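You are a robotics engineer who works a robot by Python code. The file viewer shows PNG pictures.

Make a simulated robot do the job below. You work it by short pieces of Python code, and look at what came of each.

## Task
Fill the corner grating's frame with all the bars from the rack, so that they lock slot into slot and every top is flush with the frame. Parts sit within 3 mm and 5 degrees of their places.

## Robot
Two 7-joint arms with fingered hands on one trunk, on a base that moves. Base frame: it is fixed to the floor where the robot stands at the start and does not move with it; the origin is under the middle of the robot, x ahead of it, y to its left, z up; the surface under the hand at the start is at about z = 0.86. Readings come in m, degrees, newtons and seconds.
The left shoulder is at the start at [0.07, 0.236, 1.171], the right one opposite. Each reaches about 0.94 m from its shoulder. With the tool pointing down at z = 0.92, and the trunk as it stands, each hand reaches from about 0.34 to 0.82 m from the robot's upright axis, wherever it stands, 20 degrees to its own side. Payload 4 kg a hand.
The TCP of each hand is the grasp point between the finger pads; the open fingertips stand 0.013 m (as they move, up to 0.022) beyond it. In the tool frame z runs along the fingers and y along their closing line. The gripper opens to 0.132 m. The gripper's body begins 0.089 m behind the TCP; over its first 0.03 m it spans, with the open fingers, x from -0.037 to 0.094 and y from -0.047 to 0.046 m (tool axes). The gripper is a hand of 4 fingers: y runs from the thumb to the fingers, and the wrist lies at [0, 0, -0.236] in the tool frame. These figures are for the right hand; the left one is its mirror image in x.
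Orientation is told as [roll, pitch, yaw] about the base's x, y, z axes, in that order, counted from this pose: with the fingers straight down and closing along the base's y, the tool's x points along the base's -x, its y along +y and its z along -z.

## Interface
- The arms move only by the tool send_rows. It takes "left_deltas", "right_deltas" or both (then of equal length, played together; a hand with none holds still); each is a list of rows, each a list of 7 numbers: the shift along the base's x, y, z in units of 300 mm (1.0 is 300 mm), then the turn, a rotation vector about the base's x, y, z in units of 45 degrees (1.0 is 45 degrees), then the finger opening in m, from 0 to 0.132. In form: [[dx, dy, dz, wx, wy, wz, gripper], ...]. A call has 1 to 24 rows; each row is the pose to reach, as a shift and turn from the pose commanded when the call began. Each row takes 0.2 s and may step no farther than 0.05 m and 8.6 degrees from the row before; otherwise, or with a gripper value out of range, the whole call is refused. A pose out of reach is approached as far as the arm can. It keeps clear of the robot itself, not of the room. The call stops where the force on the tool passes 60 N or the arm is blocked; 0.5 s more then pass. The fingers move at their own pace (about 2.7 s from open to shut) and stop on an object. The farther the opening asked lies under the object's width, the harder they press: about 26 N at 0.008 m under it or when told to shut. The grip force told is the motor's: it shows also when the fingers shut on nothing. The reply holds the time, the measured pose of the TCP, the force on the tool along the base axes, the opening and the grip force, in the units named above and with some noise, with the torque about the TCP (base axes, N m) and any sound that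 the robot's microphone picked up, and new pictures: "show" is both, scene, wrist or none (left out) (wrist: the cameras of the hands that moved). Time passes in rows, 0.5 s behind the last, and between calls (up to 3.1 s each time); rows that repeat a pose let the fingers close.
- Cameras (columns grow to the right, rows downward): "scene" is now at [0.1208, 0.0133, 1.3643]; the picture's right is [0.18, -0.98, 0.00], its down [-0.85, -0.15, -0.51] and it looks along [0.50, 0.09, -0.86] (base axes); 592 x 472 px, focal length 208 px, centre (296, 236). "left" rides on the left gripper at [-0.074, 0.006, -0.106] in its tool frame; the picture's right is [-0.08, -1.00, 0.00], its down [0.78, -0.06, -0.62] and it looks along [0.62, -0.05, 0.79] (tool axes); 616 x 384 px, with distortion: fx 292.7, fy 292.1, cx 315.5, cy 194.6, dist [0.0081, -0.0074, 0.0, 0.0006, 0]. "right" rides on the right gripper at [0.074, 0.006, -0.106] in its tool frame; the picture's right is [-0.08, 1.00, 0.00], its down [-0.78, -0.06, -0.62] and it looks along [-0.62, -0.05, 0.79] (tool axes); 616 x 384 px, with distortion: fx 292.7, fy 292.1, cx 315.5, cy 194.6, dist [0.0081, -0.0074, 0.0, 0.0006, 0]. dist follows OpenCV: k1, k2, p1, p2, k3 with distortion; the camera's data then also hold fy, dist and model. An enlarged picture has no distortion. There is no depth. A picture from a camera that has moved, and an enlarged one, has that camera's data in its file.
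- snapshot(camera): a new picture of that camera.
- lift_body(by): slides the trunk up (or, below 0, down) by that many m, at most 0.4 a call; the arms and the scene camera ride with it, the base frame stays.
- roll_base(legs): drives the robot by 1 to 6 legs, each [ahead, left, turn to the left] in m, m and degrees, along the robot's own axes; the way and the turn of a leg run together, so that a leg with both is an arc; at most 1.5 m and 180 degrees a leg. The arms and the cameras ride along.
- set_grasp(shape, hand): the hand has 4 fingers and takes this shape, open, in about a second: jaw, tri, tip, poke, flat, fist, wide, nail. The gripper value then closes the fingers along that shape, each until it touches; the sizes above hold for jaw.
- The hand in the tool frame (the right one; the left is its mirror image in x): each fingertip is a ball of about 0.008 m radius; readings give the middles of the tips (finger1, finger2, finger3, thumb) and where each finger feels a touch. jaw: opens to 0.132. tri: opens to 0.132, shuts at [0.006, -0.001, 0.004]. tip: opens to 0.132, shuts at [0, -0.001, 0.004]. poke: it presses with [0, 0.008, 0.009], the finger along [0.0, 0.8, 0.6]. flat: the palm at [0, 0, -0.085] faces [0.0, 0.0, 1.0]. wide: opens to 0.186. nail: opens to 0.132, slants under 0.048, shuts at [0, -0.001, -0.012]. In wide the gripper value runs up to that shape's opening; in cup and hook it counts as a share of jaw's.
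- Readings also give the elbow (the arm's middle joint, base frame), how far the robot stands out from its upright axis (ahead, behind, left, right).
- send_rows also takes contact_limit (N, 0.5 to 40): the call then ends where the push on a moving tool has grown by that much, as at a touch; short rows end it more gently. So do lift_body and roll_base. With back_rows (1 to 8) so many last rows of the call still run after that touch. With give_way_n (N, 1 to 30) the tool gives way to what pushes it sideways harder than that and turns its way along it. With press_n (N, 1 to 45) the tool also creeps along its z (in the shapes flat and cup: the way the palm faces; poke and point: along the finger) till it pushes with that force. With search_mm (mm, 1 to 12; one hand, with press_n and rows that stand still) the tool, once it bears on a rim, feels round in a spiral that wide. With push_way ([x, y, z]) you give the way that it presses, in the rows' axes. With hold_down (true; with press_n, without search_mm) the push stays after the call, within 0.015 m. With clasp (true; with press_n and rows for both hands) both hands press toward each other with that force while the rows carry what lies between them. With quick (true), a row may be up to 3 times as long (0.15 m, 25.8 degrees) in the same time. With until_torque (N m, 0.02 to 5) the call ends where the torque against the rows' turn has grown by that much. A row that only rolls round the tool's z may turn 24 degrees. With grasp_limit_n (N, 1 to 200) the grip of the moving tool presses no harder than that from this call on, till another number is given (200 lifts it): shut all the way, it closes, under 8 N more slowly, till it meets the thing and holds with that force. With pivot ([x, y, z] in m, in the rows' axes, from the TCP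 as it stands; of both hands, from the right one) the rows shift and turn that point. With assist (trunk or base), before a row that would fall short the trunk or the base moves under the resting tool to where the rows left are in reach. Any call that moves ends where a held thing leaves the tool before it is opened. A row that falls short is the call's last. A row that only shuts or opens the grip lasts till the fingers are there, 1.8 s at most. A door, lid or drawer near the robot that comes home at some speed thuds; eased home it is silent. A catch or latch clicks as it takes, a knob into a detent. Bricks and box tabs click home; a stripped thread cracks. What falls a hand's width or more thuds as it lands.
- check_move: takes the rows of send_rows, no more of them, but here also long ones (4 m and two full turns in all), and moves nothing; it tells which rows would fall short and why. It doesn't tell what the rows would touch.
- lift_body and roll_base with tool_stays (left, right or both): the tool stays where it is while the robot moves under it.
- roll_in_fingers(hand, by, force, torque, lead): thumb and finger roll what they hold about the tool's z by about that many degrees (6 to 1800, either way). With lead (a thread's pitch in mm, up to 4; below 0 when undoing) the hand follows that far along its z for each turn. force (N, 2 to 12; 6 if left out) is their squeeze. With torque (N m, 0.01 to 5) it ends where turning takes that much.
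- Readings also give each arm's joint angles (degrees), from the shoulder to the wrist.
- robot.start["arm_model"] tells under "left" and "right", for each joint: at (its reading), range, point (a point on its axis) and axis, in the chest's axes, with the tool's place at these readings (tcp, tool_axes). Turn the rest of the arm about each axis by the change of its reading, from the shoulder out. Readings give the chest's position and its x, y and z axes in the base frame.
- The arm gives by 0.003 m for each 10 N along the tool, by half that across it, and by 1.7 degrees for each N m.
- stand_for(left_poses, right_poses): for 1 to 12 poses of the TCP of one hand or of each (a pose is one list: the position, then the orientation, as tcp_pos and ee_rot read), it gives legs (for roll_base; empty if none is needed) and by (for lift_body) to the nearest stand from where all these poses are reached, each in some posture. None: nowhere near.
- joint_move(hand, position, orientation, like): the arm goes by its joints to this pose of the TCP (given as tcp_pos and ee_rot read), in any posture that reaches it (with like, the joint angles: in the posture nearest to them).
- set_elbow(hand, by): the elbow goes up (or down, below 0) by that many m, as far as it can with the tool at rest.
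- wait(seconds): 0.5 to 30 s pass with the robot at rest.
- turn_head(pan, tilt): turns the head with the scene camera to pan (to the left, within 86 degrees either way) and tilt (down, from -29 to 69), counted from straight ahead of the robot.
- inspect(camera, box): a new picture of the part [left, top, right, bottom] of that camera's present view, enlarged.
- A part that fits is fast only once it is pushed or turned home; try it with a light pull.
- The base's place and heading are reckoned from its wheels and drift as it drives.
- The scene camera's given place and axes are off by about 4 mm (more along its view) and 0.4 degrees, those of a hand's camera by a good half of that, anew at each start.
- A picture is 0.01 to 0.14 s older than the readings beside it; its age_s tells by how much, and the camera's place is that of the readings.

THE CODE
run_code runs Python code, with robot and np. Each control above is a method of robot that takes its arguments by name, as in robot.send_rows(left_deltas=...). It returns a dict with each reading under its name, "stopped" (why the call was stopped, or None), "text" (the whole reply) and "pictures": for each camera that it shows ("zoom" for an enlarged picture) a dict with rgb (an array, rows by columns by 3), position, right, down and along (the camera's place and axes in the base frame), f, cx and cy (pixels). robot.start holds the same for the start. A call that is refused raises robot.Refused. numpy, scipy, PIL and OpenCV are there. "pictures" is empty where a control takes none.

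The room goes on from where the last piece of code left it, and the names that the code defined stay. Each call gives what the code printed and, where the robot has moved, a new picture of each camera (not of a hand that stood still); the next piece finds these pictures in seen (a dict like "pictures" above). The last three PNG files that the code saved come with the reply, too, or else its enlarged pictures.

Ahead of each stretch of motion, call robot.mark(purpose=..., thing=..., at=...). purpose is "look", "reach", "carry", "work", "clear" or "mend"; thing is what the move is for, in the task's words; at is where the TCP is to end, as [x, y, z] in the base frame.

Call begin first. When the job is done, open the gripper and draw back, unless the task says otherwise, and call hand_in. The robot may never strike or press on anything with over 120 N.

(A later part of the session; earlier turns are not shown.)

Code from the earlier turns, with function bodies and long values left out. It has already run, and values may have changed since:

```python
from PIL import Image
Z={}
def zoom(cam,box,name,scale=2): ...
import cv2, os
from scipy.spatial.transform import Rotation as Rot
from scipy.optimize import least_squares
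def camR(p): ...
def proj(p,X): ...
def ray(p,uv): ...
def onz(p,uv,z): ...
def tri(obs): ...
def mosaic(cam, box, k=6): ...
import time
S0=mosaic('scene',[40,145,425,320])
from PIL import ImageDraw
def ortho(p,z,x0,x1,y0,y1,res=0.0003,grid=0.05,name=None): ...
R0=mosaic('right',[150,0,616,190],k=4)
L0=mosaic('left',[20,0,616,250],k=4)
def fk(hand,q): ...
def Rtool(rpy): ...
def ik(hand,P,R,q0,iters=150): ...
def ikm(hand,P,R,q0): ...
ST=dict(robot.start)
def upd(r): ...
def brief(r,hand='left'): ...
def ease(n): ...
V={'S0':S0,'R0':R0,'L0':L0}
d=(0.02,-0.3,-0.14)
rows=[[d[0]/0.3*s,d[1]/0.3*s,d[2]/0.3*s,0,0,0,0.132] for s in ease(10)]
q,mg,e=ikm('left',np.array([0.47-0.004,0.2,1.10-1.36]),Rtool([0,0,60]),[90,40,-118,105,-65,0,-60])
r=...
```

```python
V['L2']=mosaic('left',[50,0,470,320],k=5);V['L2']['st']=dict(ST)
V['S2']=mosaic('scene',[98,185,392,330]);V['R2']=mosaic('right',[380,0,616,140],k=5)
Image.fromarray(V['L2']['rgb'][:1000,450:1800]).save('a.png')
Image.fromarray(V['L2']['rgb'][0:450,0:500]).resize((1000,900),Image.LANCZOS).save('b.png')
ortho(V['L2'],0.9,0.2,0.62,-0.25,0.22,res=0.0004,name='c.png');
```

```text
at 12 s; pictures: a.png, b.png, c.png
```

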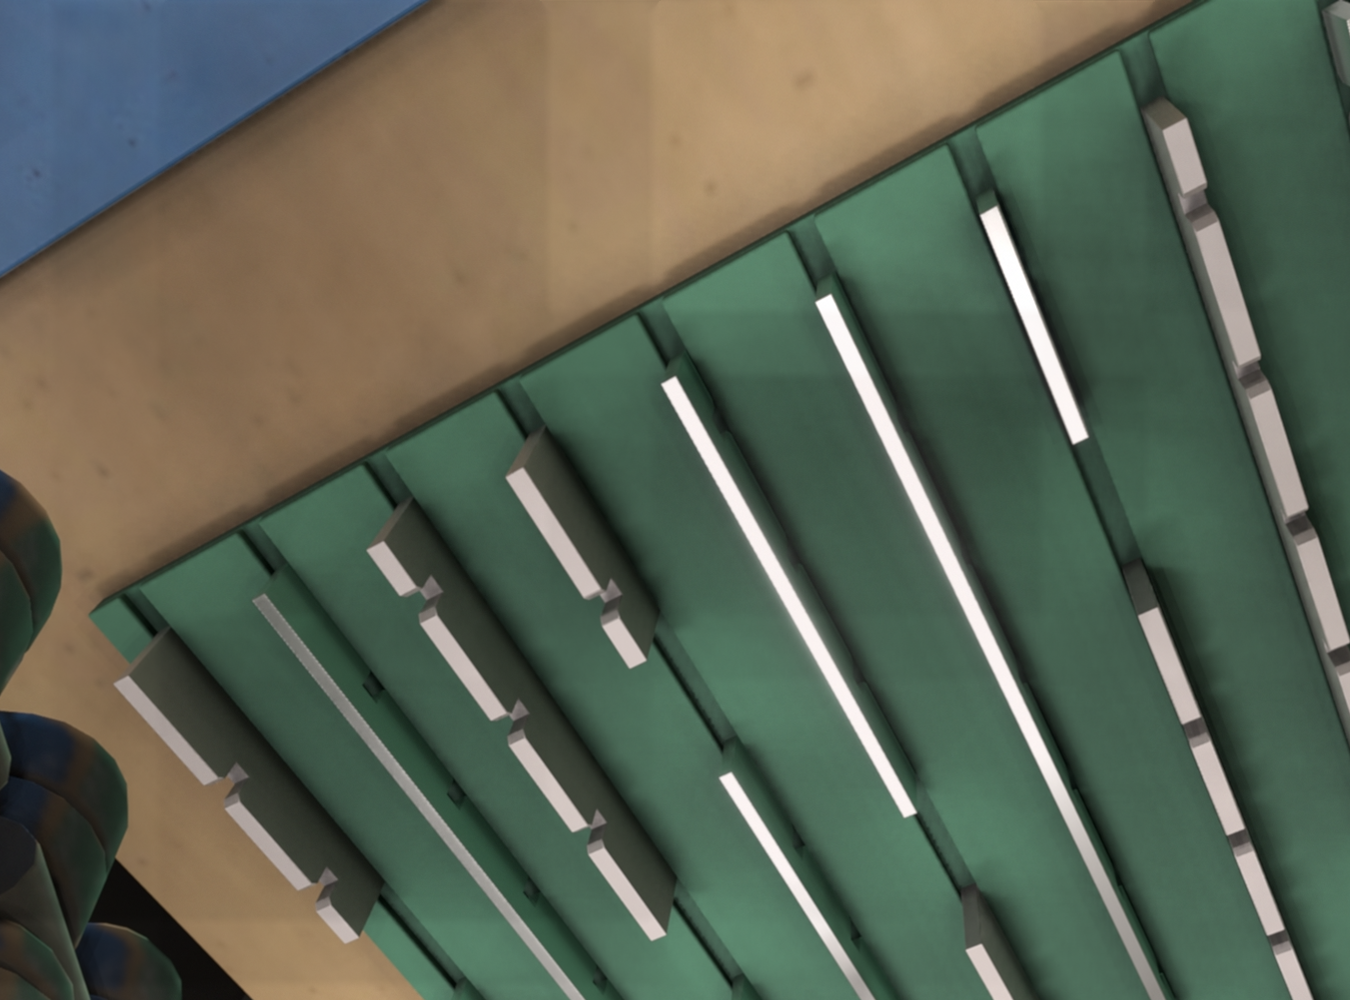

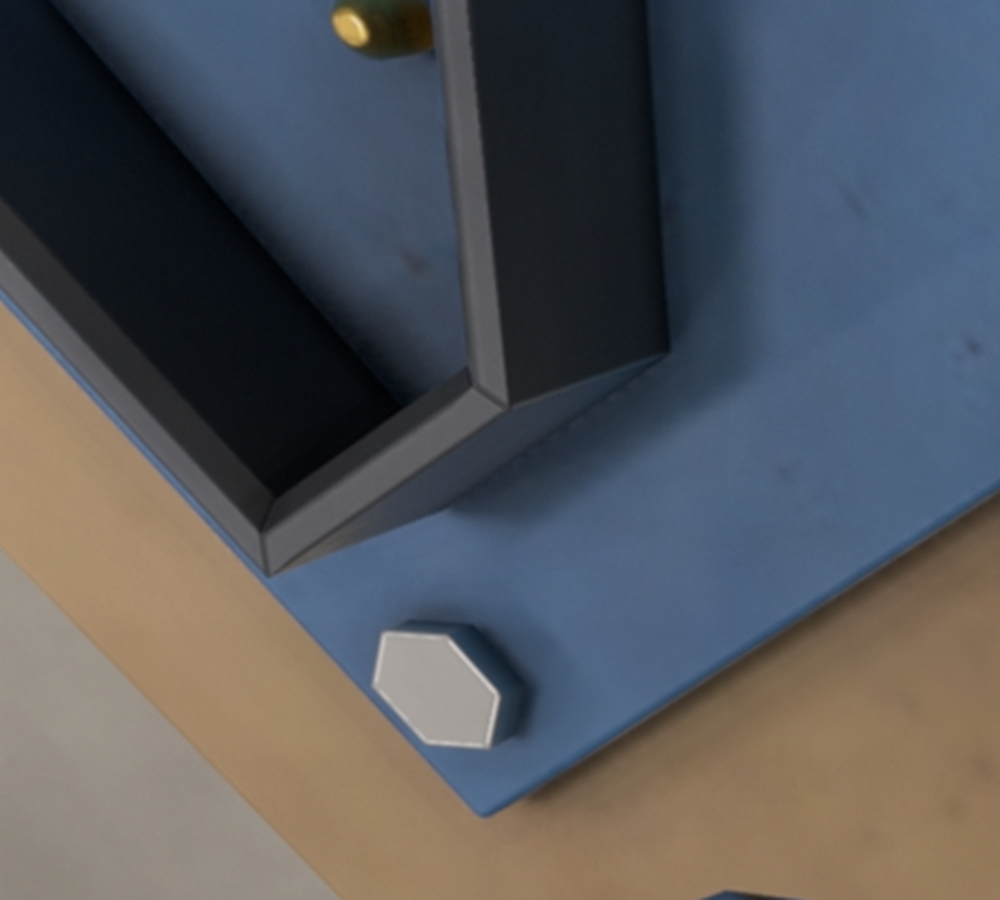

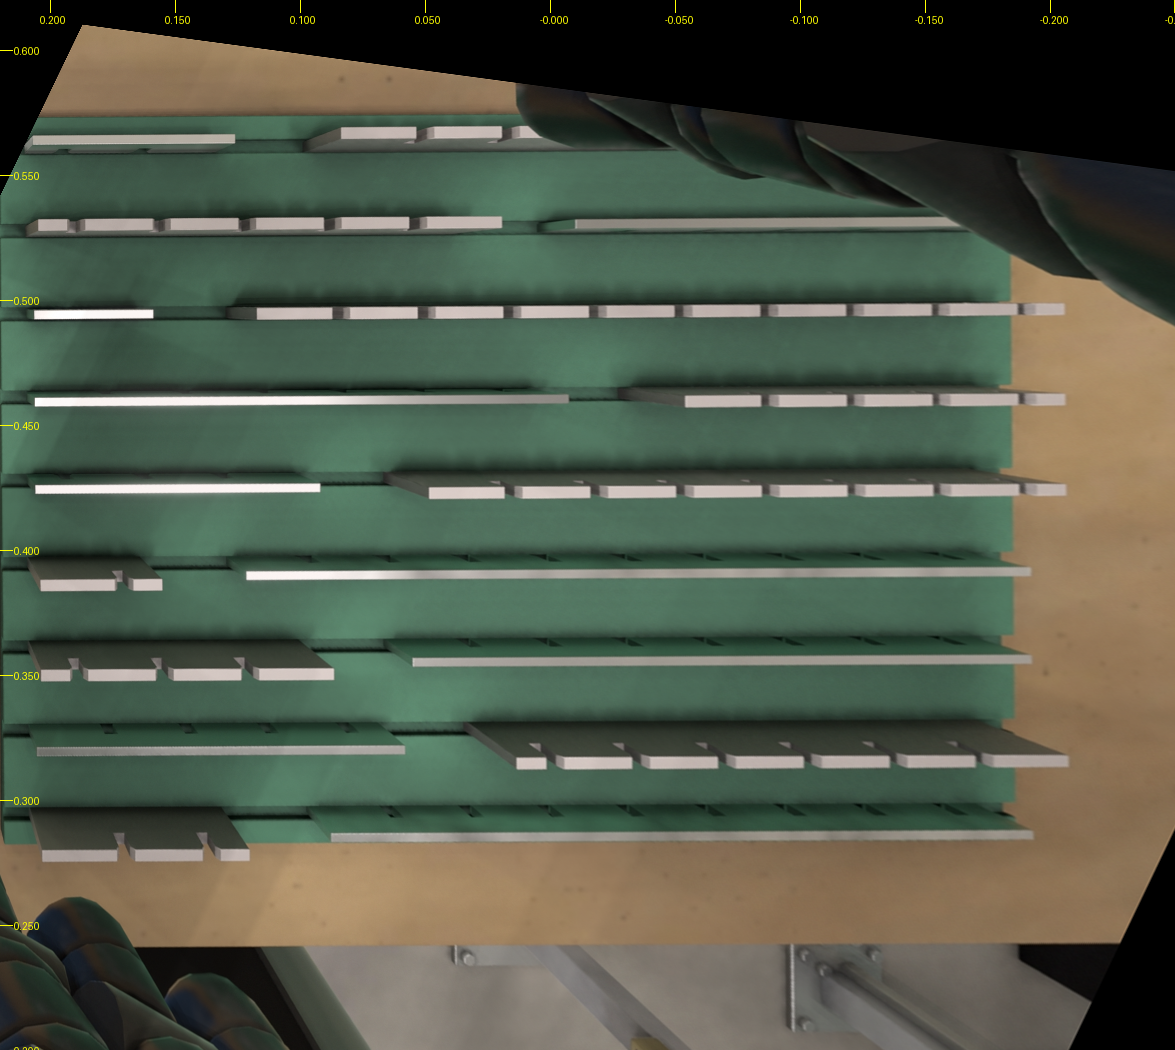

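```python
src=r'''
from scipy.ndimage import map_coordinates, gaussian_filter1d
# name:(row, side, long end towards +y?)
RACK={'T2':(0,'L',1),'C8':(0,'R',1),'C4':(1,'L',1),'T6':(1,'R',-1),'T3':(2,'L',-1),'C7':(2,'R',1),'T1':(3,'L',1),'C9':(3,'R',1),'C3':(4,'L',-1),'T7':(4,'R',1),
'C6':(5,'L',1),'T4':(5,'R',1),'C1':(6,'L',-1),'T9':(6,'R',1),'T5':(7,'L',-1),'C5':(7,'R',1),'C2':(8,'L',-1),'T8':(8,'R',1)}
def Rz(a): c,s=np.cos(a),np.sin(a);return np.array([[c,-s,0],[s,c,0],[0,0,1.]])
def blen(G,n): k=int(n[1]);return G['a']+(k-1)*G['p']+G['b' if n[0]=='T' else 'bc']
def bar_local(G,n):
    # bar frame: origin at middle of the top face; x from the long end to the short end; z up
    k=int(n[1]);L=blen(G,n);E=[];S=[]
    sl=[-L/2+G['a']+j*G['p'] for j in range(k)]
    if n[0]=='T':
        t=G['tt']/2;h=G['ht'];w=G['sw']/2+G['ch'];d=G['sd']
        xs=[-L/2]+[x for s in sl for x in (s-w,s+w)]+[L/2]
        for i in range(0,len(xs),2):
            for y in(-t,t):E.append(([xs[i],y,0],[xs[i+1],y,0],'top'))
            for x in xs[i:i+2]:E.append(([x,-t,0],[x,t,0],'end' if abs(abs(x)-L/2)<1e-9 else 'tooth'))
            S.append(([xs[i]-(G['ch'] if i else 0),-t,-d],[xs[i+1]+(G['ch'] if i<len(xs)-2 else 0),t,-G['ch']/2]))
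        S.append(([-L/2,-t,-h],[L/2,t,-d]))
        for s in sl:
            for y in(-t,t):
                E.append(([s-G['sw']/2,y,-d],[s+G['sw']/2,y,-d],'slotb'))
                for sg in(-1,1):E.append(([s+sg*G['sw']/2,y,-d],[s+sg*G['sw']/2,y,-G['ch']*1.5],'slotv'))
    else:
        t=G['tc']/2;h=G['hc'];d=G['cd']
        for y in(-t,t):E.append(([-L/2,y,0],[L/2,y,0],'top'))
        for x in(-L/2,L/2):E.append(([x,-t,0],[x,t,0],'end'))
        S.append(([-L/2,-t,-h],[L/2,t,0]))
        for s in sl:
            for y in(-t,t):
                E.append(([s-G['cw']/2,y,-d],[s+G['cw']/2,y,-d],'cslotb'))
                for sg in(-1,1):E.append(([s+sg*G['cw']/2,y,-d],[s+sg*G['cw']/2,y,-h+0.002],'cslotv'))
    for x in(-L/2,L/2):
        for y in(-t,t):E.append(([x,y,0],[x,y,-h],'vert'))
    for y in(-t,t):E.append(([-L/2,y,-h],[L/2,y,-h],'bot'))
    for x in(-L/2,L/2):E.append(([x,-t,-h],[x,t,-h],'bot'))
    return E,S
def rack_pose(G,n):
    i,side,sg=RACK[n];L=blen(G,n)
    v=(G['rh']-L/2)*(1 if side=='L' else -1)
    R=Rz(G['ra']);P=np.array([G['rx'],G['ry'],0])+R@np.array([i*G['pr'],v,G['zt'] if n[0]=='T' else G['zc']])
    return P,R@Rz(-sg*np.pi/2)
def frame_pose(G,n):
    k=int(n[1]);L=blen(G,n);R=Rz(G['fa']);O=np.array([G['fx'],G['fy'],0])
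    if n[0]=='T': return O+R@np.array([G['px']+(9-k)*G['p'],-G['cl']-L/2,G['zf']]),R@Rz(-np.pi/2)
    return O+R@np.array([G['px']-G['a']+L/2,-G['cl']-G['a']-(9-k)*G['p'],G['zf']]),R
def boxsolid(P,R,lo,hi):
    N=np.vstack([R.T,-R.T]);return N,N@P+np.r_[hi,-np.array(lo)]
def bar_world(G,n,P,R,solids=True):
    E,S=bar_local(G,n)
    A=np.array([e[0] for e in E])@R.T+P;B=np.array([e[1] for e in E])@R.T+P
    return A,B,[n+':'+e[2] for e in E],([boxsolid(P,R,*s) for s in S] if solids else [])
def fpoly(G,o):
    W,H,D=G['fw']+o,G['fh']+o,G['fd']+o*np.sqrt(2)
    return np.array([[-o,o],[-o,-W],[D-W,-W],[H,-(D-H)],[H,o]])
def frame_world(G,C=None,solids=True):
    R=Rz(G['fa']);O=np.array([G['fx'],G['fy'],0]);A=[];B=[];T=[];S=[]
    def ring(Q,z,tag):
        for i in range(len(Q)):A.append([*Q[i],z]);B.append([*Q[(i+1)%len(Q)],z]);T.append('F:'+tag)
    ring(fpoly(G,G['wt']),G['zf'],'otop');ring(fpoly(G,G['fc']),G['zf'],'itop');ring(fpoly(G,0),G['zf']-G['fcz'],'cham');ring(fpoly(G,0),G['zp'],'ibot');ring(fpoly(G,G['wt']),G['zp'],'obot')
    ring(np.array([[G['b0'],G['b2']],[G['b0'],G['b3']],[G['b1'],G['b3']],[G['b1'],G['b2']]]),G['zp'],'plate')
    for q in fpoly(G,G['wt']):A.append([*q,G['zp']]);B.append([*q,G['zf']]);T.append('F:vert')
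    if C is not None:
        c=R.T@(C-O)
        pins=np.array([[G['px']+i*G['p']+s*G['pg']/2,y] for i in range(9) for s in(-1,1) for y in(-G['py0'],-G['py1']-(8-i)*G['p'])])
        d=pins-c[:2];d/=np.linalg.norm(d,axis=1,keepdims=True);nn=d[:,::-1]*[1,-1]*G['pinr']
        for q,m in zip(pins,nn):
            for sg in(-1,1):A.append([*(q+sg*m),G['zp']]);B.append([*(q+sg*m),G['zp']+0.006]);T.append('F:pin')
    if solids:
        Qi,Qo=fpoly(G,0),fpoly(G,G['wt'])
        for i in range(5):
            j=(i+1)%5;Q=np.array([Qi[i],Qo[i],Qo[j],Qi[j]]);cen=Q.mean(0);N=[[0,0,1],[0,0,-1]];d=[G['zf'],-G['zp']]
            for m in range(4):
                e=Q[(m+1)%4]-Q[m];nn=np.array([e[1],-e[0]])/np.linalg.norm(e)
                if nn@(cen-Q[m])>0:nn=-nn
                N.append([*nn,0]);d.append(nn@Q[m])
            ch=np.array([*(nn*G['fcz']),G['fc']]);ch/=np.linalg.norm(ch);N.append(ch);d.append(ch@np.r_[Qi[i],G['zf']-G['fcz']])
            N=np.array(N)@R.T;S.append((N,np.array(d)+N@O))
    return np.array(A)@R.T+O,np.array(B)@R.T+O,T,S
def rack_world(G,solids=True):
    R=Rz(G['ra']);O=np.array([G['rx'],G['ry'],0]);A=[];B=[];T=[];S=[];h=G['rw'];z=G['zr']
    xs=[-G['re']]+[x for i in range(9) for x in(i*G['pr']-G['gw']/2,i*G['pr']+G['gw']/2)]+[8*G['pr']+G['re']]
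    for i in range(0,20,2):
        for y in(-h,h):A.append([xs[i],y,z]);B.append([xs[i+1],y,z]);T.append('R:side')
        for j in(i,i+1):A.append([xs[j],-h,z]);B.append([xs[j],h,z]);T.append('R:rim' if j in(0,19) else 'R:groove')
        if solids:S.append(boxsolid(O,R,[xs[i],-h,z-0.01],[xs[i+1],h,z]))
    return np.array(A)@R.T+O,np.array(B)@R.T+O,T,S
def join(parts): return np.vstack([p[0] for p in parts]),np.vstack([p[1] for p in parts]),sum([p[2] for p in parts],[]),sum([p[3] for p in parts],[])
def visible(C,X,S,eps=0.0001):
    vis=np.ones(len(X),bool);D=X-C
    for N,d in S:
        num=(d-eps-N@C)[None,:];den=D@N.T
        with np.errstate(divide='ignore',invalid='ignore'):t=num/den
        t0=np.where(den<0,t,-np.inf).max(1).clip(0,None);t1=np.where(den>0,t,np.inf).min(1).clip(None,1)
        vis&=~(t0<t1)
    return vis
def corr(p,*ds):
    # ds: 6-vectors in the camera's frame (m, rad)
    R=camR(p).T;C=np.array(p['position'],float)
    for d in ds:
        C=C+R@d[:3];R=R@Rot.from_rotvec(d[3:]).as_matrix()
    q=dict(p);q.update(position=C,right=R[:,0],down=R[:,1],along=R[:,2]);return q
def samples(p,M,step=14,tags=None,skip=()):
    A,B,T,S=M;Rc=camR(p);za=(A-p['position'])@Rc[2];zb=(B-p['position'])@Rc[2];idx=[];ts=[]
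    a,b=proj(p,A),proj(p,B)
    for i in range(len(A)):
        tg=T[i].split(':')[1]
        if (tags and tg not in tags) or tg in skip or max(za[i],zb[i])<0.03:continue
        l=np.linalg.norm(a[i]-b[i]) if min(za[i],zb[i])>0.03 else 3000
        if l<5:continue
        n=int(min(150,max(1,l//step)));idx+=[i]*n;ts+=list((np.arange(n)+0.5)/n)
    idx=np.array(idx);ts=np.array(ts);X=A[idx]+(B[idx]-A[idx])*ts[:,None];uv=proj(p,X);H,W=p['rgb'].shape[:2]
    ok=(uv[:,0]>12)&(uv[:,0]<W-12)&(uv[:,1]>12)&(uv[:,1]<H-12)&((X-p['position'])@Rc[2]>0.03)
    idx,ts,X,uv=idx[ok],ts[ok],X[ok],uv[ok];ok=visible(p['position'],X,S)
    if p.get('mask') is not None: ok&=~p['mask'][uv[:,1].astype(int),uv[:,0].astype(int)]
    idx,ts,X,uv=idx[ok],ts[ok],X[ok],uv[ok]
    e=B[idx]-A[idx];e/=np.linalg.norm(e,axis=1,keepdims=True);tg=proj(p,X+e*1e-4)-uv;tg/=np.linalg.norm(tg,axis=1,keepdims=True)
    return idx,ts,uv,tg
def findedges(p,uv,tg,rad,thr=2.5,sig=1.0):
    nr=tg[:,::-1]*[1,-1];s=np.arange(-rad-3,rad+3.01,0.5);w=np.arange(-2,2.1,1)
    Q=uv[:,None,None,:]+nr[:,None,None,:]*s[None,:,None,None]+tg[:,None,None,:]*w[None,None,:,None]-0.5
    I=np.stack([map_coordinates(p['rgb'][...,c],[Q[...,1],Q[...,0]],order=1,output=np.float32,mode='nearest').mean(2) for c in range(3)],-1)
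    g=np.linalg.norm(gaussian_filter1d(I,sig*2,axis=1,order=1),axis=2)*2/np.sqrt(3)
    pk=np.zeros_like(g,bool);pk[:,1:-1]=(g[:,1:-1]>=g[:,:-2])&(g[:,1:-1]>g[:,2:]);pk&=(np.abs(s)<=rad)[None]
    sc=np.where(pk,np.minimum(g,4*thr+0.15*g)*np.exp(-0.5*(s/(0.7*rad))**2),0);j=sc.argmax(1).clip(1,len(s)-2);r=np.arange(len(uv))
    y0,y1,y2=g[r,j-1],g[r,j],g[r,j+1];off=s[j]+0.5*np.clip(0.5*(y0-y2)/(y0-2*y1+y2-1e-9),-1,1)
    return uv+nr*off[:,None],nr,(sc.max(1)>0)&(y1>thr)
def overlay(p,M,name,box=None,scale=1,skip=()):
    idx,ts,uv,tg=samples(p,M,step=5,skip=skip);im=Image.fromarray(p['rgb'])
    if box is None:box=(0,0,im.width,im.height)
    im=im.crop(box);im=im.resize((int(im.width*scale),int(im.height*scale)),Image.LANCZOS);d=ImageDraw.Draw(im)
    for u in (uv-box[:2])*scale:d.rectangle([u[0]-1,u[1]-1,u[0],u[1]],fill=(255,0,0))
    im.save(name)
'''
open('lib.py','w').write(src);exec(src)
G=dict(p=0.0355,a=0.0352,b=0.0152,bc=0.0152,tt=0.005,tc=0.0035,ht=0.036,hc=0.024,sw=0.0048,ch=0.0013,sd=0.012,cd=0.012,cw=0.006,
 rx=0.268,ry=-0.011,ra=0.003,pr=0.0378,rh=0.2125,zt=0.889,zc=0.878,zr=0.859,rw=0.229,re=0.016,gw=0.0065,
 fx=0.259,fy=0.664,fa=0.003,fw=0.345,fh=0.345,fd=0.376,wt=0.005,fc=0.002,fcz=0.003,zf=0.895,zp=0.859,b0=-0.03,b1=0.375,b2=0.03,b3=-0.38,px=0.036,pg=0.0112,py0=0.012,py1=0.034,pinr=0.0025,cl=0.001)
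def world0(G,C=None,solids=True): return join([rack_world(G,solids),frame_world(G,C,solids)]+[bar_world(G,n,*rack_pose(G,n),solids) for n in RACK])
p=V['S0'];overlay(p,world0(G,p['position']),'a.png',box=(0,0,1250,900));overlay(p,world0(G,p['position']),'b.png',box=(1080,180,2310,1050))
```

```text
at 12 s; pictures: a.png, b.png
```

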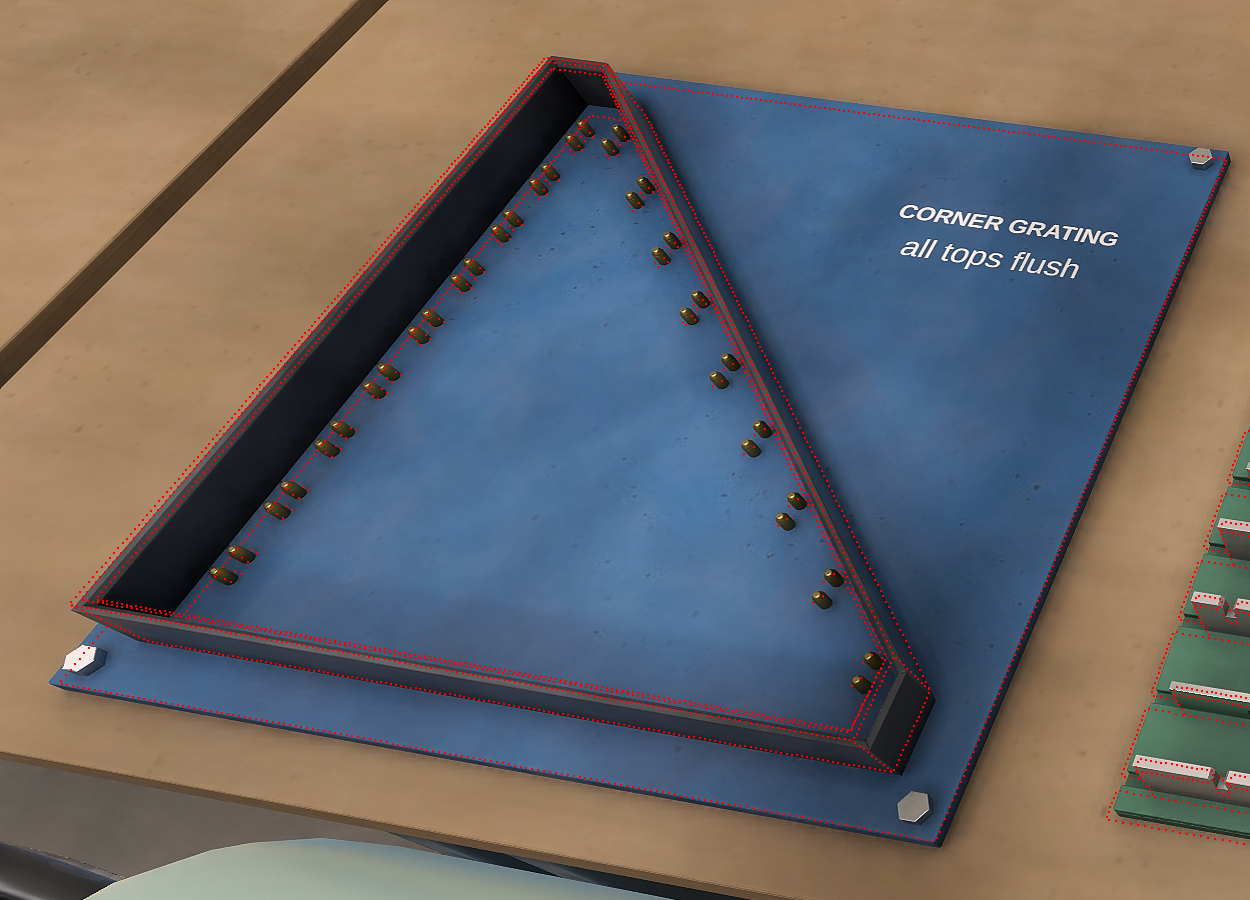

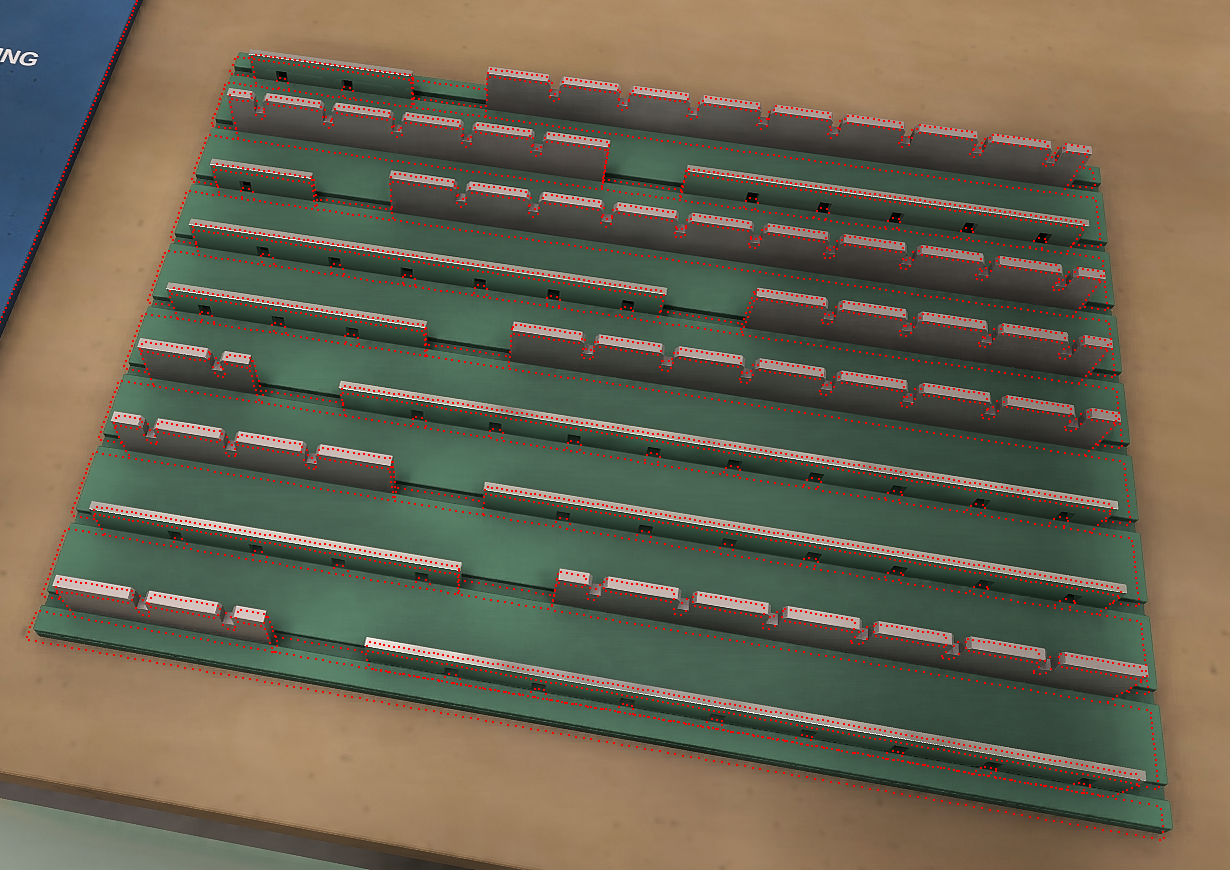

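```python
def o2u(v,z,x1,y1,px):return proj(V[v],[x1-px[1]*0.0004,y1-px[0]*0.0004,z])
def FW(G,q,z):return np.array([G['fx'],G['fy'],0])+Rz(G['fa'])@np.r_[q,z]
ot=lambda i:(lambda G:FW(G,fpoly(G,G['wt'])[i],G['zf']));ob=lambda i:(lambda G:FW(G,fpoly(G,G['wt'])[i],G['zp']));ib=lambda i:(lambda G:FW(G,fpoly(G,0)[i],G['zp']))
pl=lambda a,b:(lambda G:FW(G,[G[a],G[b]],G['zp']))
pn=lambda i,s,e:(lambda G:FW(G,[G['px']+i*G['p']+s*G['pg']/2,-G['py0'] if e==0 else -G['py1']-(8-i)*G['p']],G['zp']))
def bc(n,sx,sy):
    def f(G):
        P,R=rack_pose(G,n);return P+Rz(G['ra'])@np.array([sx*G['tt' if n[0]=='T' else 'tc']/2,sy*blen(G,n)/2,0])
    return f
rc=lambda sx,sy:(lambda G:np.array([G['rx'],G['ry'],0])+Rz(G['ra'])@np.array([-G['re'] if sx<0 else 8*G['pr']+G['re'],sy*G['rw'],G['zr']]))
OB=[]
for f,px in [(ot(0),(91,972)),(ot(1),(987,970)),(ot(2),(987,884)),(ot(3),(174,79)),(ot(4),(88,79)),(ob(1),(1018,983)),(ob(2),(1018,902)),(ib(4),(169,142)),(pl('b1','b3'),(1073,73)),(pl('b0','b3'),(1078,1042)),(pl('b0','b2'),(104,1045)),(pn(0,-1,0),(206,904)),(pn(0,1,0),(206,876)),(pn(8,-1,0),(204,224)),(pn(8,1,0),(204,196)),(pn(0,-1,1),(940,901)),(pn(8,1,1),(256,196))]:OB.append(('S1',f,o2u('S1',0.9,0.64,0.70,px)))
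for f,px in [(ot(0),(94,956)),(ot(1),(974,950)),(ot(2),(974,867)),(ib(0),(138,904)),(ib(1),(948,899)),(pl('b0','b2'),(71,970)),(pl('b0','b3'),(1016,964)),(pn(0,-1,0),(171,833)),(pn(0,1,0),(170,807))]:OB.append(('L1',f,o2u('L1',0.9,0.64,0.70,px)))
for f,px in [(bc('T2',-1,1),(43,884)),(bc('T8',1,-1),(1109,116)),(bc('T6',-1,-1),(1112,788)),(bc('T5',1,1),(41,211)),(bc('C8',-1,-1),(1100,889)),(bc('C2',1,1),(50,141)),(rc(1,1),(37,149)),(rc(1,-1),(1117,149)),(rc(-1,1),(39,930)),(rc(-1,-1),(1119,928)),(bc('T9',1,1),(270,305)),(bc('T1',1,-1),(169,589))]:OB.append(('S0',f,o2u('S0',0.89,0.62,0.22,px)))
for f,px in [(bc('T8',1,-1),(1123,103)),(bc('T8',1,1),(375,108)),(bc('T1',1,1),(63,579)),(bc('C9',1,-1),(1115,577)),(rc(1,-1),(1135,115))]:OB.append(('R0',f,o2u('R0',0.89,0.62,0.22,px)))
for f,px in [(bc('T2',-1,1),(42,862)),(bc('T6',-1,-1),(1068,767)),(bc('T9',1,-1),(1064,303)),(bc('T5',1,1),(38,219)),(bc('C8',-1,-1),(1033,839)),(bc('C2',1,1),(33,135)),(rc(-1,1),(4,844)),(rc(-1,-1),(1015,839))]:OB.append(('L2',f,o2u('L2',0.9,0.62,0.22,px)))
for f,px in [(ot(1),(268,578)),(ot(2),(509,406)),(ob(2),(669,352)),(pl('b0','b3'),(484,815))]:OB.append(('L2',f,np.array(px)/2))
for f,px in [(ot(0),(84,551)),(ob(0),(217,611)),(pl('b0','b2'),(39,693))]:OB.append(('S0',f,proj(V['S0'],onz(Z['f1'],np.array(px)/2,0.88))))
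for f,px in [(ot(4),(379,109)),(ot(3),(488,124)),(ib(4),(451,208))]:OB.append(('S0',f,proj(V['S0'],onz(Z['f2'],np.array(px)/2,0.88))))
for f,px in [(ob(1),(902,774)),(pl('b1','b3'),(1228,152)),(pl('b0','b3'),(938,840))]:OB.append(('S0',f,np.array(px,float)))
MOUNT={c:np.zeros(6) for c in('scene','left','right')};DV={v:np.zeros(6) for v in V}
SM={'scene':np.r_[.003,.003,.005,[np.radians(.3)]*3],'left':np.r_[.0015,.0015,.003,[np.radians(.2)]*3]};SM['right']=SM['left']
SV=np.r_[[.0006]*3,[np.radians(.08)]*3]
keys=['p','b','rx','ry','ra','pr','rh','zt','zc','zr','rw','re','fx','fy','fa','fw','fh','fd','zf','zp','b0','b1','b2','b3','px','py0','py1']
vs=sorted({o[0] for o in OB})
def unpack(x,keys,vs):
    g=dict(G);g.update(zip(keys,x));n=len(keys)
    m={c:x[n+6*i:n+6*i+6] for i,c in enumerate(MOUNT)};d={v:x[n+18+6*i:n+24+6*i] for i,v in enumerate(vs)};return g,m,d
def res(x):
    g,m,d=unpack(x,keys,vs);g['bc']=g['b'];cam={v:corr(V[v],m[V[v]['cam']],d[v]) for v in vs}
    return np.concatenate([(proj(cam[v],f(g))-u)/1.5 for v,f,u in OB]+[m[c]/SM[c] for c in m]+[d[v]/SV for v in d])
x0=np.r_[[G[k] for k in keys],np.zeros(18+6*len(vs))]
s=least_squares(res,x0,x_scale=1e-3,loss='soft_l1');g,m,d=unpack(s.x,keys,vs)
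print({k:round(float(g[k]),4) for k in keys});print(m);print(d);print(np.abs(s.fun[:2*len(OB)]).reshape(-1,2).max(1).round(1))
G.update(g);G['bc']=G['b'];MOUNT.update(m);DV.update(d)
```

```text
{'p': 0.036, 'b': 0.0156, 'rx': 0.2696, 'ry': -0.0153, 'ra': 0.0065, 'pr': 0.038, 'rh': 0.2156, 'zt': 0.8852, 'zc': 0.8753, 'zr': 0.8608, 'rw': 0.2285, 're': 0.0126, 'fx': 0.2554, 'fy': 0.6631, 'fa': 0.008, 'fw': 0.3525, 'fh': 0.3524, 'fd': 0.38, 'zf': 0.8874, 'zp': 0.8577, 'b0': -0.0292, 'b1': 0.3809, 'b2': 0.0295, 'b3': -0.3824, 'px': 0.0359, 'py0': 0.0142, 'py1': 0.0362}
{'scene': array([ 0.002 ,  0.0012,  0.0009, -0.0005,  0.0013, -0.0046]), 'left': array([ 0.0016,  0.0003, -0.0019,  0.0021,  0.0002, -0.0004]), 'right': array([ 0.0009, -0.0017, -0.0025,  0.0034,  0.0018,  0.0006])}
{'L1': array([-0.    ,  0.    , -0.    ,  0.0001, -0.0001, -0.0005]), 'L2': array([ 0.0002,  0.    , -0.    ,  0.0002,  0.0001,  0.0004]), 'R0': array([ 0.0001, -0.0002, -0.0001,  0.0004,  0.0003,  0.0001]), 'S0': array([ 0.    ,  0.0001, -0.0001, -0.0003,  0.0001,  0.    ]), 'S1': array([ 0.    , -0.    ,  0.0001,  0.0002,  0.    , -0.0003])}
[0.5 0.2 0.2 0.  0.  0.3 0.  0.4 0.4 0.9 0.5 0.3 0.4 0.4 0.3 0.2 0.2 0.6 0.7 0.1 0.7 1.1 0.2 0.2 0.3 0.3 1.  1.2 1.  0.3 1.  0.4 1.6 2.6 2.3 3.4 0.4 0.2 0.3
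 0.1 0.2 0.8 4.2 0.4 0.3 0.6 0.7 0.3 0.4 1.5 0.9 0.9 0.6 0.5 0.8 0.3 0.4 0.6 0.3 0.4 0.6 0.7 0.4 2. ]
at 12 s; pictures: none, as the robot has not moved
```

```python
G.update(ht=0.030,hc=0.020,sd=0.010,cd=0.010,a=0.0355,rv=0.0)
for n in RACK: G['u'+n]=0.;G['v'+n]=0.
src2=r'''
def rack_pose(G,n):
    i,side,sg=RACK[n];L=blen(G,n)
    v=(G['rh']-L/2)*(1 if side=='L' else -1)+G['v'+n]
    R=Rz(G['ra']);P=np.array([G['rx'],G['ry'],0])+R@np.array([i*G['pr']+G['u'+n],v,G['zt'] if n[0]=='T' else G['zc']])
    return P,R@Rz(-sg*np.pi/2)
def fingermask(p,polys):
    f0,cx0,cy0=292.7,315.5,194.6;k=p['f']/f0;m=np.zeros(p['rgb'].shape[:2],np.uint8)
    for Q in polys:cv2.fillPoly(m,[((np.array(Q)-[cx0,cy0])*k+[p['cx'],p['cy']]).astype(np.int32)],1)
    return m>0
def gn(fun,x0,steps,iters=4,c=1.0,nrob=None):
    x=x0.copy()
    r=fun(x);J=np.stack([(fun(x+np.eye(len(x))[i]*steps[i])-r)/steps[i] for i in range(len(x))],1)
    for it in range(iters):
        w=np.ones(len(r));w[:nrob]=1/(1+(r[:nrob]/c)**2)
        H=J.T@(J*w[:,None]);x=x-np.linalg.solve(H+1e-9*np.diag(np.diag(H))+1e-9*np.eye(len(x)),J.T@(w*r));r=fun(x)
    return x,r,H
'''
open('lib.py','a').write(src2);exec(src2)
LM=[[(20,384),(20,160),(65,105),(120,83),(158,100),(172,150),(182,200),(205,384)],[(400,384),(445,230),(445,165),(480,157),(525,185),(545,250),(535,384)]]
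RM=[[(85,384),(85,250),(125,162),(182,165),(190,260),(225,384)],[(415,384),(443,190),(465,95),(510,87),(555,115),(598,175),(590,384)]]
for v,p in V.items():
    if p['cam']!='scene':p['mask']=fingermask(p,LM if p['cam']=='left' else RM)
V['S2']['mask']=np.zeros(V['S2']['rgb'].shape[:2],bool);V['S2']['mask'][:270,700:1100]=True
def cam(v): return corr(V[v],MOUNT[V[v]['cam']],DV.setdefault(v,np.zeros(6)))
PRI={k:0.01 for k in G}
for n in RACK: PRI['u'+n]=0.0003;PRI['v'+n]=0.001
def bundle(vs,keys,rad,world=lambda g,v,C,sol:world0(g,C,sol),c=1.0,wgt=0.35):
    D={}
    for v in vs:
        p=cam(v);M=world(G,v,p['position'],True);idx,ts,uv,tg=samples(p,M,step=16,skip=('bot',));q,nr,ok=findedges(p,uv,tg,rad,thr=1.5)
        D[v]=(idx[ok],ts[ok],q[ok],nr[ok],np.array(M[2])[idx[ok]],p['position'])
    cache={}
    def fun(x):
        g,m,d=unpack(x,keys,vs);out=[]
        for v in vs:
            key=(v,x[:len(keys)].tobytes())
            if key not in cache:
                idx,ts=D[v][:2];A,B=world(g,v,D[v][5],False)[:2];cache[key]=A[idx]+(B[idx]-A[idx])*ts[:,None]
            out.append(((proj(corr(V[v],m[V[v]['cam']],d[v]),cache[key])-D[v][2])*D[v][3]).sum(1)*wgt)
        return np.concatenate(out+[m[c_]/SM[c_] for c_ in m]+[d[v]/SV for v in d]+[[(g[k]-(0 if k[1:] in RACK else G[k]))/PRI.get(k,0.01) for k in keys]])
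    x0=np.r_[[G[k] for k in keys],np.concatenate(list(MOUNT.values())),np.concatenate([DV[v] for v in vs])];N=sum(len(D[v][0]) for v in vs)
    x,r,H=gn(fun,x0,np.full(len(x0),1e-6),6,c*wgt,N);g,m,d=unpack(x,keys,vs);G.update({k:float(g[k]) for k in keys});MOUNT.update(m);DV.update(d)
    i=0;o=''
    for v in vs:n=len(D[v][0]);o+='%s n%d med%.2f; '%(v,n,np.median(np.abs(r[i:i+n]))/wgt);i+=n
    print(o);return H
for v in V:cam(v)
keys=[k for k in G if k not in('ht','hc','cl','rv','rh')]
t0=time.time()
for rad,c in[(6,2.5),(4,1.5),(3,0.8),(2.5,0.6)]:H=bundle(list(V),keys,rad,c=c)
print(time.time()-t0);print({k:round(G[k]*1000,2) for k in keys});print(MOUNT);print({v:(DV[v]*1000).round(1) for v in DV})
p=cam('S0');overlay(p,world0(G,p['position']),'a.png',box=(0,0,1250,900));overlay(p,world0(G,p['position']),'b.png',box=(1080,180,2310,1050));p=cam('L2');overlay(p,world0(G,p['position']),'c.png',box=(0,0,1800,1100),scale=0.75)
```

```text
S0 n2924 med0.19; R0 n1560 med0.27; L0 n1295 med1.93; S1 n2349 med0.18; L1 n2553 med0.43; R1 n1555 med0.30; L2 n2686 med0.38; S2 n2267 med0.17; R2 n880 med1.30; 
S0 n2929 med0.15; R0 n1591 med0.16; L0 n1384 med0.46; S1 n2374 med0.13; L1 n2528 med0.23; R1 n1548 med0.18; L2 n2626 med0.28; S2 n2283 med0.12; R2 n896 med0.33; 
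S0 n2928 med0.14; R0 n1585 med0.13; L0 n1518 med0.29; S1 n2373 med0.11; L1 n2510 med0.20; R1 n1551 med0.15; L2 n2602 med0.27; S2 n2286 med0.11; R2 n879 med0.15; 
S0 n2911 med0.13; R0 n1564 med0.13; L0 n1527 med0.29; S1 n2370 med0.10; L1 n2507 med0.20; R1 n1537 med0.16; L2 n2571 med0.26; S2 n2283 med0.10; R2 n866 med0.16; 
35.7992889881134
{'p': 36.03, 'a': 35.31, 'b': 15.99, 'bc': 16.52, 'tt': 4.97, 'tc': 3.92, 'sw': 4.89, 'ch': 1.33, 'sd': 10.34, 'cd': 9.64, 'cw': 5.85, 'rx': 269.33, 'ry': -16.58, 'ra': 4.24, 'pr': 38.02, 'zt': 885.6, 'zc': 875.51, 'zr': 859.34, 'rw': 228.28, 're': 13.74, 'gw': 6.63, 'fx': 256.38, 'fy': 662.28, 'fa': 4.26, 'fw': 352.44, 'fh': 352.58, 'fd': 380.61, 'wt': 4.74, 'fc': 1.98, 'fcz': 3.03, 'zf': 887.56, 'zp': 857.41, 'b0': -29.6, 'b1': 382.13, 'b2': 29.46, 'b3': -382.21, 'px': 36.2, 'pg': 11.62, 'py0': 14.17, 'py1': 36.21, 'pinr': 2.93, 'uT2': 0.1, 'vT2': 0.7, 'uC8': 0.06, 'vC8': 0.2, 'uC4': 0.08, 'vC4': 0.67, 'uT6': 0.06, 'vT6': 0.19, 'uT3': 0.09, 'vT3': 0.7, 'uC7': 0.06, 'vC7': 0.23, 'uT1': 0.08, 'vT1': 0.72, 'uC9': 0.08, 'vC9': 0.2, 'uC3': 0.1, 'vC3': 0.67, 'uT7': 0.1, 'vT7': 0.18, 'uC6': 0.1, 'vC6': 0.67, 'uT4': 0.1, 'vT4': 0.19, 'uC1': 0.06, 'vC1': 0.52, 'uT9': 0.11, 'vT9': 0.18, 'uT5': 0.1, 'vT5': 0.7, 'uC5': 0.09, 'vC5': 0.26, 'uC2': 0.09, 'vC2': 0.62, 'uT8': 0.07, 'vT8': 0.2}
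{'scene': array([ 0.002 ,  0.0013, -0.0002, -0.0013,  0.0038, -0.0024]), 'left': array([ 0.0021,  0.0012, -0.0016,  0.0029, -0.0007,  0.0016]), 'right': array([ 0.0006, -0.0022, -0.0021,  0.0031,  0.0005,  0.0019])}
{'S0': array([-0. ,  0.1,  0. , -0.1,  0.2, -0. ]), 'R0': array([-0.5,  0.2, -1. ,  0.2, -0.3,  0.7]), 'L0': array([-0.6,  0. ,  0.2,  0.1, -0.5, -0.5]), 'S1': array([ 0. , -0. , -0. ,  0. ,  0.1, -0.1]), 'L1': array([ 0.4, -0.2,  0.3,  0.8,  0.3,  0.6]), 'R1': array([-0.1, -0.6,  0.5,  0.8,  0.1, -1.1]), 'L2': array([ 0.5,  0.4, -0.5, -0.4,  0.1,  0.2]), 'S2': array([ 0.1, -0. , -0. ,  0. ,  0.1, -0.1]), 'R2': array([ 0.7,  0.1,  0.5, -0.5,  0.3,  0.7])}
at 12 s; pictures: a.png, b.png, c.png
```

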